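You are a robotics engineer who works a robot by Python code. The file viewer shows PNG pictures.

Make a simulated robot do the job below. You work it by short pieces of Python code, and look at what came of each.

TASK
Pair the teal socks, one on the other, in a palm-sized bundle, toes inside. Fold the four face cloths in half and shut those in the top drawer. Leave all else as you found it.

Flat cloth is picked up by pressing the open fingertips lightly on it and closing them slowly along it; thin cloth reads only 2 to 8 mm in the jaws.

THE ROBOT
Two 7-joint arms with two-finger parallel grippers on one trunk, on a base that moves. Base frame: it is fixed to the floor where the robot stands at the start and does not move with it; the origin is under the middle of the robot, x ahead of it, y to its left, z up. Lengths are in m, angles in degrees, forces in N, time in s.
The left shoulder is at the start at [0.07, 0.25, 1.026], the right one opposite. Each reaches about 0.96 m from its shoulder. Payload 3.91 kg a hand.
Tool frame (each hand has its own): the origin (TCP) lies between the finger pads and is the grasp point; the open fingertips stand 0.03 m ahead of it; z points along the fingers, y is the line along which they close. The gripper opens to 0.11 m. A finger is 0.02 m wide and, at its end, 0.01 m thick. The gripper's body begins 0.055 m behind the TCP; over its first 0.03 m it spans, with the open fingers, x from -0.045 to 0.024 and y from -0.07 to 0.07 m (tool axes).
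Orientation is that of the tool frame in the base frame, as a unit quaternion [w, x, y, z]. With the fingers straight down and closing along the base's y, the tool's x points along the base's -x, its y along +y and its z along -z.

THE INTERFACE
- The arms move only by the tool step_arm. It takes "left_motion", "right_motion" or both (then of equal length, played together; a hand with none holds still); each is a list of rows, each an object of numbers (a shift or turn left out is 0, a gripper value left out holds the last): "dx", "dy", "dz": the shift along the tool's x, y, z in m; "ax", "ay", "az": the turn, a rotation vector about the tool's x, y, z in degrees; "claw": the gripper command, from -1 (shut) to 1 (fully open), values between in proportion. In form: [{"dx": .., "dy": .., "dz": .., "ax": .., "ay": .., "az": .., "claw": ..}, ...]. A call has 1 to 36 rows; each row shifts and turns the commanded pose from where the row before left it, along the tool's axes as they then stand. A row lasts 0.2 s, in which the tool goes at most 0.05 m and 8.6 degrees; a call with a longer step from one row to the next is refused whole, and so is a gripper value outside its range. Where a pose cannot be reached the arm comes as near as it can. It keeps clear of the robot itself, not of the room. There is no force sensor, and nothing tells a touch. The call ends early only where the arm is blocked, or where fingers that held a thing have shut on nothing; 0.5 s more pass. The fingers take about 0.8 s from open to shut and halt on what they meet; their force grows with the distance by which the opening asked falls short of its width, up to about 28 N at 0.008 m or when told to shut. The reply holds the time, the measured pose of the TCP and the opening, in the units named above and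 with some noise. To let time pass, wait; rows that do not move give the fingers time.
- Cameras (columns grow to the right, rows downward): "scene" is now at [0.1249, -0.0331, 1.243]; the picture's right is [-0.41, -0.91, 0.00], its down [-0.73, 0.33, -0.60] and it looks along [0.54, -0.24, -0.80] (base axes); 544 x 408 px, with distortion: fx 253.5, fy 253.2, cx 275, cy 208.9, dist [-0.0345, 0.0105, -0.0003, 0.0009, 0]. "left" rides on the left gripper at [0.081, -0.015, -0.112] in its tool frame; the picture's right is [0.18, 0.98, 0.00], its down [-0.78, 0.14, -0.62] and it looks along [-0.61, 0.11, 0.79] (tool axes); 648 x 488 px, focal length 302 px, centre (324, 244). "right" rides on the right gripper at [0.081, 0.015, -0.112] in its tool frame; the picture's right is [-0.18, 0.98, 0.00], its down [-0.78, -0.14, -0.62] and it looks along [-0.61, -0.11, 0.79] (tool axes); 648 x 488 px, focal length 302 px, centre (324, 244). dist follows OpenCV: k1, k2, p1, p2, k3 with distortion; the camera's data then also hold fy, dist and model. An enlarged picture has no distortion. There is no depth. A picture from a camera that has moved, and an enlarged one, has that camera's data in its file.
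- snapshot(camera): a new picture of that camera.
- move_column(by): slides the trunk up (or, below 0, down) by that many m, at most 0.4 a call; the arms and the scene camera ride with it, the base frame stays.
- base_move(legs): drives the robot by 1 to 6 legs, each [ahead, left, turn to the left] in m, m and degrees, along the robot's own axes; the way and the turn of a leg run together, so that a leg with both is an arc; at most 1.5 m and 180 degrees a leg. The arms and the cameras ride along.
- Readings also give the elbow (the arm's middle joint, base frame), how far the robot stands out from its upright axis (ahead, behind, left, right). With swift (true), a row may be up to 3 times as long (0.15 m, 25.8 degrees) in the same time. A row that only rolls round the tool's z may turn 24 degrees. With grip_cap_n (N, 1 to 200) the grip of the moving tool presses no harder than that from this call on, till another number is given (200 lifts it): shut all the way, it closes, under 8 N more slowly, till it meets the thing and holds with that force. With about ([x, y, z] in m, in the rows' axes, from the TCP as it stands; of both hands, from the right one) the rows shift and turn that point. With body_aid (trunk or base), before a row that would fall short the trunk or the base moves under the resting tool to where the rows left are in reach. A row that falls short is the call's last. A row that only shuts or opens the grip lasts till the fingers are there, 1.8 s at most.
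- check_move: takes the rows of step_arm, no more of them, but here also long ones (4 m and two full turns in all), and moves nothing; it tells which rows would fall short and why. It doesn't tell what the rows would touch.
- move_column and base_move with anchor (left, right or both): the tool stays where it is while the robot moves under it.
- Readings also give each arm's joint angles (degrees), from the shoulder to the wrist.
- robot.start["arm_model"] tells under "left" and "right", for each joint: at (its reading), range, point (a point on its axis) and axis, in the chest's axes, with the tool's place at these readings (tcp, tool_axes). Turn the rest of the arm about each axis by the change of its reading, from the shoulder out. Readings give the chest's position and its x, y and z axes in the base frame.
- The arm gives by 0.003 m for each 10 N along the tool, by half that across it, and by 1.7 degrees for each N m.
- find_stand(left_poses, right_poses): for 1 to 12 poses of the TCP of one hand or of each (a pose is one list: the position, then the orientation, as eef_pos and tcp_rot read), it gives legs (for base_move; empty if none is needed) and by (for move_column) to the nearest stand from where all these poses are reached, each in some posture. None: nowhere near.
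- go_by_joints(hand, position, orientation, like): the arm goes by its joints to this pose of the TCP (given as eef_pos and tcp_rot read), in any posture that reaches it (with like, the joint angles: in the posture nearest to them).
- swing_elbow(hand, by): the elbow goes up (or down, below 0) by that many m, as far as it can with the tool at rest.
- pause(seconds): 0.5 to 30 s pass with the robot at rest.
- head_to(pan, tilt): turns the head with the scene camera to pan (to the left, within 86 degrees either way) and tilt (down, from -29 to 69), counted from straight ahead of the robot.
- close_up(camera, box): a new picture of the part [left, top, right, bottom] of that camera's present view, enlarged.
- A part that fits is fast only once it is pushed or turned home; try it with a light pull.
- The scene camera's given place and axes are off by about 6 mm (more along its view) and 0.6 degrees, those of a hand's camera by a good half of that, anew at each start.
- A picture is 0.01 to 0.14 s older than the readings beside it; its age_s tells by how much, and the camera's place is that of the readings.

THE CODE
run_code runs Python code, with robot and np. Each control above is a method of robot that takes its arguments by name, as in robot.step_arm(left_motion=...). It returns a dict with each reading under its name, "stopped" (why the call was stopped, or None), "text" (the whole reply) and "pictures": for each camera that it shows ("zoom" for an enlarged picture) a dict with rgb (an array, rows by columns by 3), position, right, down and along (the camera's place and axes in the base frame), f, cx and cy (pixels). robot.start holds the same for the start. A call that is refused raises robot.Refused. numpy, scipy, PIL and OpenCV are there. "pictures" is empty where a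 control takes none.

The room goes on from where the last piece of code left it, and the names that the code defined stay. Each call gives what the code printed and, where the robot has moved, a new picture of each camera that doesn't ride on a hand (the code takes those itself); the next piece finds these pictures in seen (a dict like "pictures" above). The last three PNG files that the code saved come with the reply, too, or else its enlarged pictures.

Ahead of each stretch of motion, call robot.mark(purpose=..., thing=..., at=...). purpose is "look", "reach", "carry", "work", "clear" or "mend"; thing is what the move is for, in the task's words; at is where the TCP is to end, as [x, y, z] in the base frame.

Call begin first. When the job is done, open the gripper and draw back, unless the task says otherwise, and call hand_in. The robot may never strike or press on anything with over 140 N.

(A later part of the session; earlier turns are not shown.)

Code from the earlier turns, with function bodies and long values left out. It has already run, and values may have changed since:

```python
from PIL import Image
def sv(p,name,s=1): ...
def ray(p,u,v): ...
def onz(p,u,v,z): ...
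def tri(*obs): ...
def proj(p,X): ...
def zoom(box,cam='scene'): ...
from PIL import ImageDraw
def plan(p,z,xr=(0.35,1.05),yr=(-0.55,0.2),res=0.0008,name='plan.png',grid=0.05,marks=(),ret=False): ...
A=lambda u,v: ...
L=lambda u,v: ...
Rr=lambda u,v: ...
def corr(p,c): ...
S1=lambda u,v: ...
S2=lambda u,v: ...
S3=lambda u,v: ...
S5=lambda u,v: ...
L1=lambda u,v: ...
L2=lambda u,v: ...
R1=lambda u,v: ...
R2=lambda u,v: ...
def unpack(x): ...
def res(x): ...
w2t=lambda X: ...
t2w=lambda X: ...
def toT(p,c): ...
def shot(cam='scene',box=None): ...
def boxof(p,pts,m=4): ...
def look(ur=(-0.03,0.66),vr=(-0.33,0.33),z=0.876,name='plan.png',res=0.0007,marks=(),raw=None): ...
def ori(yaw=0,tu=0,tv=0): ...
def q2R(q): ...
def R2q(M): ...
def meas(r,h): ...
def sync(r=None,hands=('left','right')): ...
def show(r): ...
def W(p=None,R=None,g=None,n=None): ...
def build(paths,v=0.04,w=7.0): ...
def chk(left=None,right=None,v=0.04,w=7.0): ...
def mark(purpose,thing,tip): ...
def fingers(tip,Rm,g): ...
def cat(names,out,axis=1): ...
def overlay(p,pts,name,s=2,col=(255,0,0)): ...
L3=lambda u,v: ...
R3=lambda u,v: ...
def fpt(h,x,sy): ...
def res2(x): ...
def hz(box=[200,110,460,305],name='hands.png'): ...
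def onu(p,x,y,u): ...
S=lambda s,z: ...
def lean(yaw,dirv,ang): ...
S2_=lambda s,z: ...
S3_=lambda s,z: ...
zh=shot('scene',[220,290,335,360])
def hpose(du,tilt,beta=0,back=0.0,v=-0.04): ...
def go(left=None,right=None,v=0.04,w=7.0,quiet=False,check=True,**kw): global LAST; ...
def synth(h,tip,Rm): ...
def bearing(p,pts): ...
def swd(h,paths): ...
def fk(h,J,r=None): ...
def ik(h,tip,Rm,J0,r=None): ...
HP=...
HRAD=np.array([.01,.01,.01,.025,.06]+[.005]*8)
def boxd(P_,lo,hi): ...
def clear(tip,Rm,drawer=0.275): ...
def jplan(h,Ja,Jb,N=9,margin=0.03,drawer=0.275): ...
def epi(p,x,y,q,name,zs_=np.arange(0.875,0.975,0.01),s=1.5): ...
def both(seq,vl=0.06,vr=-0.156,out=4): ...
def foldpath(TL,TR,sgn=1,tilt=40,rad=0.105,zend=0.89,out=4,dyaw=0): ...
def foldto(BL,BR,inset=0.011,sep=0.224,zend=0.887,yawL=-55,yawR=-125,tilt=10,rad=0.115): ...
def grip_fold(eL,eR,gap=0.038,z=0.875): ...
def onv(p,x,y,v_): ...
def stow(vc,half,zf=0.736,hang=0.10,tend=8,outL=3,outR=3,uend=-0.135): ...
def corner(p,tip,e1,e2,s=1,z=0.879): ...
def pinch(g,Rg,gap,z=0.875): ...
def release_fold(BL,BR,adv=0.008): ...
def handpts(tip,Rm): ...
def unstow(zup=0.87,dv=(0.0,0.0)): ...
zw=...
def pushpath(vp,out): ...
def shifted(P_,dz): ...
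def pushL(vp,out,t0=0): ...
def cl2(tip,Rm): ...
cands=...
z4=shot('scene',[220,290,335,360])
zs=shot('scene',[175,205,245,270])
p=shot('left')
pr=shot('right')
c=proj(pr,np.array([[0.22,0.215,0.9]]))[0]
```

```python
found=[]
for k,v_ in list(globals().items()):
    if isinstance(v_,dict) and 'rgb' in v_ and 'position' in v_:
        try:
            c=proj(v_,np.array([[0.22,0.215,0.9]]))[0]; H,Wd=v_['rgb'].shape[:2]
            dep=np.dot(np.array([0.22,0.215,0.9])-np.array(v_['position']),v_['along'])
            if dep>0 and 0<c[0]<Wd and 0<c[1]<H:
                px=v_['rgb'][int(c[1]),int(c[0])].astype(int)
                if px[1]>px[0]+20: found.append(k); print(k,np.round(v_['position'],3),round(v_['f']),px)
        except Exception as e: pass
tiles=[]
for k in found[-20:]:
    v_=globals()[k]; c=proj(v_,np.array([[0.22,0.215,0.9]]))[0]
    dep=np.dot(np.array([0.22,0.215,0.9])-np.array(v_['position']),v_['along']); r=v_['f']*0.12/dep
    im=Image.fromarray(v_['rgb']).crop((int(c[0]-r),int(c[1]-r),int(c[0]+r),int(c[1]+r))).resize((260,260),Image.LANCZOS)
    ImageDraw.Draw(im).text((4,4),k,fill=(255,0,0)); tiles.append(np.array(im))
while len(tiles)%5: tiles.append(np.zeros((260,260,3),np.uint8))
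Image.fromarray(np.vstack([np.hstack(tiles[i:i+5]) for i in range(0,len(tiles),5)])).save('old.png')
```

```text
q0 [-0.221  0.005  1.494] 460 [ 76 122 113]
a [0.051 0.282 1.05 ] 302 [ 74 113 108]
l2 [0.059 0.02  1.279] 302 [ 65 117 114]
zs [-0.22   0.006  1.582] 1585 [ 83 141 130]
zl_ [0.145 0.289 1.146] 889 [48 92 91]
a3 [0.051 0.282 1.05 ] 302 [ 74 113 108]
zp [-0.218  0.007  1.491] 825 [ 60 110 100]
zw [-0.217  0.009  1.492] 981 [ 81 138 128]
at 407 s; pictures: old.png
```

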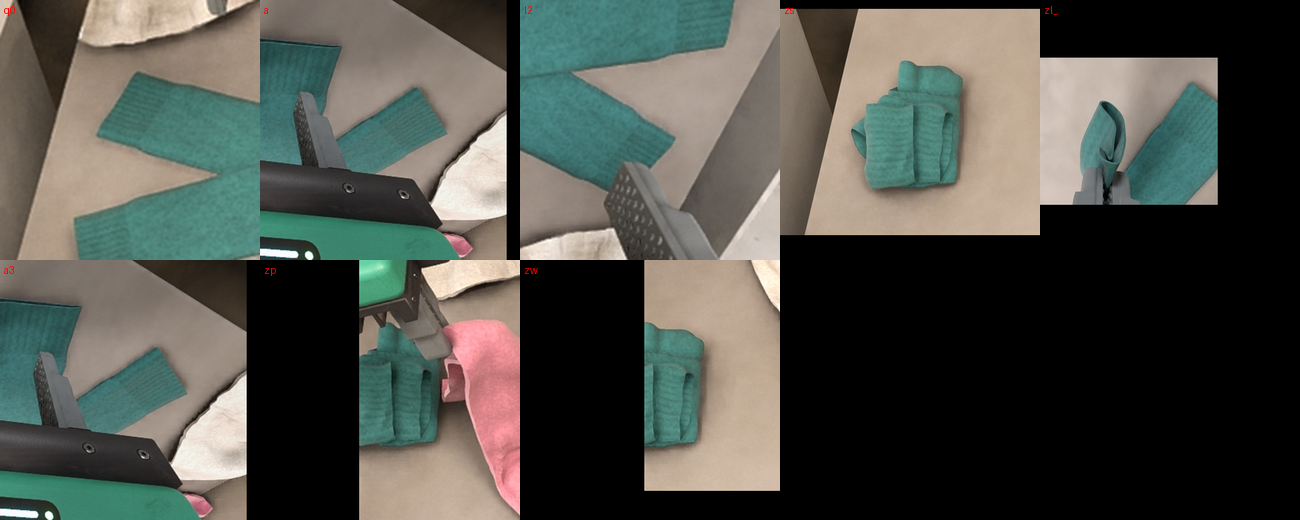

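```python
tiles=[]
for k in ['zw','zs']:
    v_=globals()[k]; c=proj(v_,np.array([[0.225,0.21,0.9]]))[0]
    dep=np.dot(np.array([0.225,0.21,0.9])-np.array(v_['position']),v_['along']); r=v_['f']*0.085/dep
    box=(int(c[0]-r),int(c[1]-r),int(c[0]+r),int(c[1]+r)); print(k,box)
    tiles.append(np.array(Image.fromarray(v_['rgb']).crop(box).resize((640,640),Image.LANCZOS)))
Image.fromarray(np.hstack(tiles)).save('old.png')
try:
    s_=Image.open('s.png'); print(s_.size); s_.crop((340,380,470,510)).resize((650,650),Image.LANCZOS).save('s_old.png')
except Exception as e: print(e)
```

```text
zw (-98, 167, 128, 393)
zs (105, 44, 438, 377)
(1088, 816)
at 407 s; pictures: old.png, s_old.png
```

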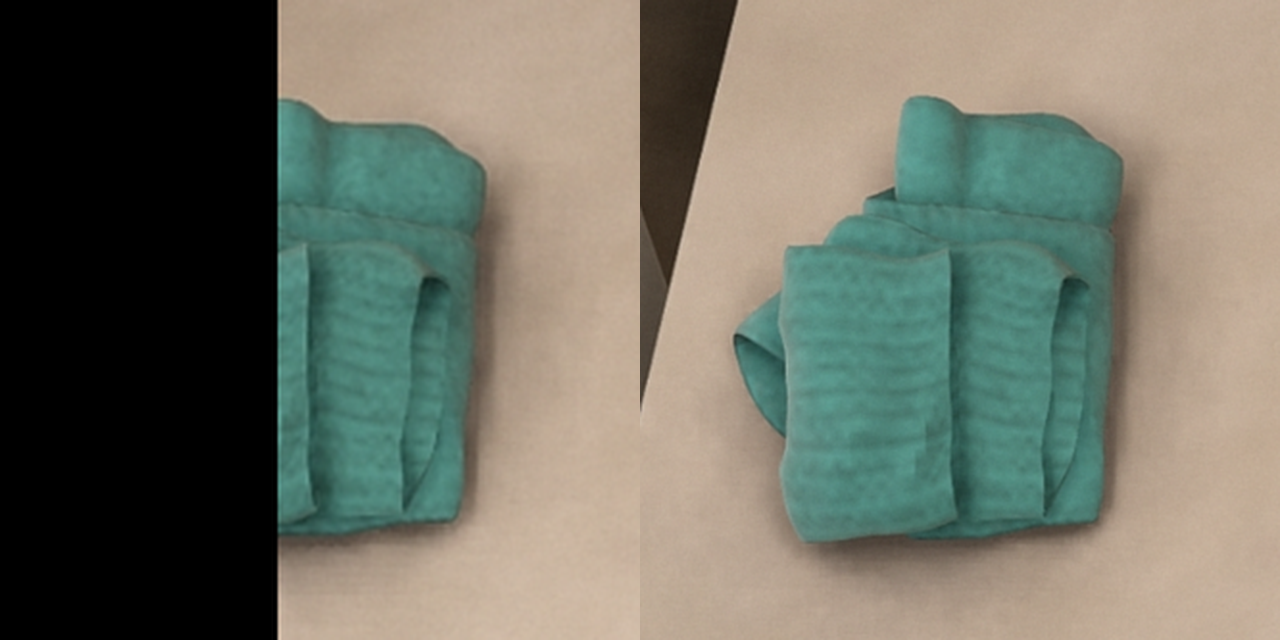

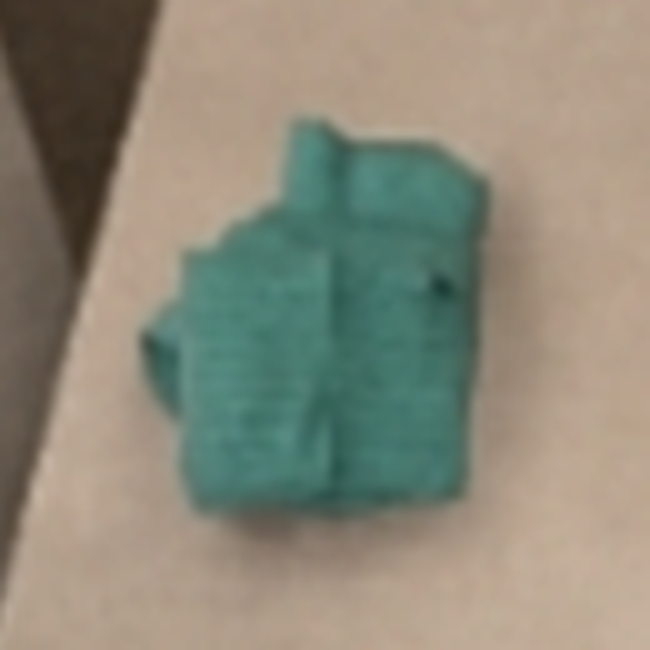

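```python
def A_(x,y): return (zw,-98+x*226/640-0.5,167+y*226/640-0.5)
def B_(x,y): return (zs,105+(x-640)*333/640-0.5,44+y*333/640-0.5)
for nm,a_,b_ in [('far bump',(292,100),(918,97)),('far notch',(330,122),(962,113)),('far right',(484,170),(1122,158)),('cuff corner',(307,246),(948,248)),('cuff2',(432,280),(1075,279)),('near right',(456,520),(1097,521)),('near cuff',(316,514),(957,520))]:
    X,e=tri(A_(*a_),B_(*b_)); print(nm,np.round(X,3),np.round(e,4))
```

```text
far bump [0.283 0.224 0.923] [0.0017 0.0017]
far notch [0.289 0.217 0.907] [0.0007 0.0007]
far right [0.282 0.175 0.893] [0.0001 0.0001]
cuff corner [0.233 0.21  0.923] [0.0001 0.0001]
cuff2 [0.23  0.179 0.912] [0.0003 0.0003]
near right [0.177 0.173 0.877] [0. 0.]
near cuff [0.169 0.205 0.893] [0.0003 0.0003]
at 407 s; pictures: none, as the robot has not moved
```

Request:
hand_in()

```text
Handed in.
```

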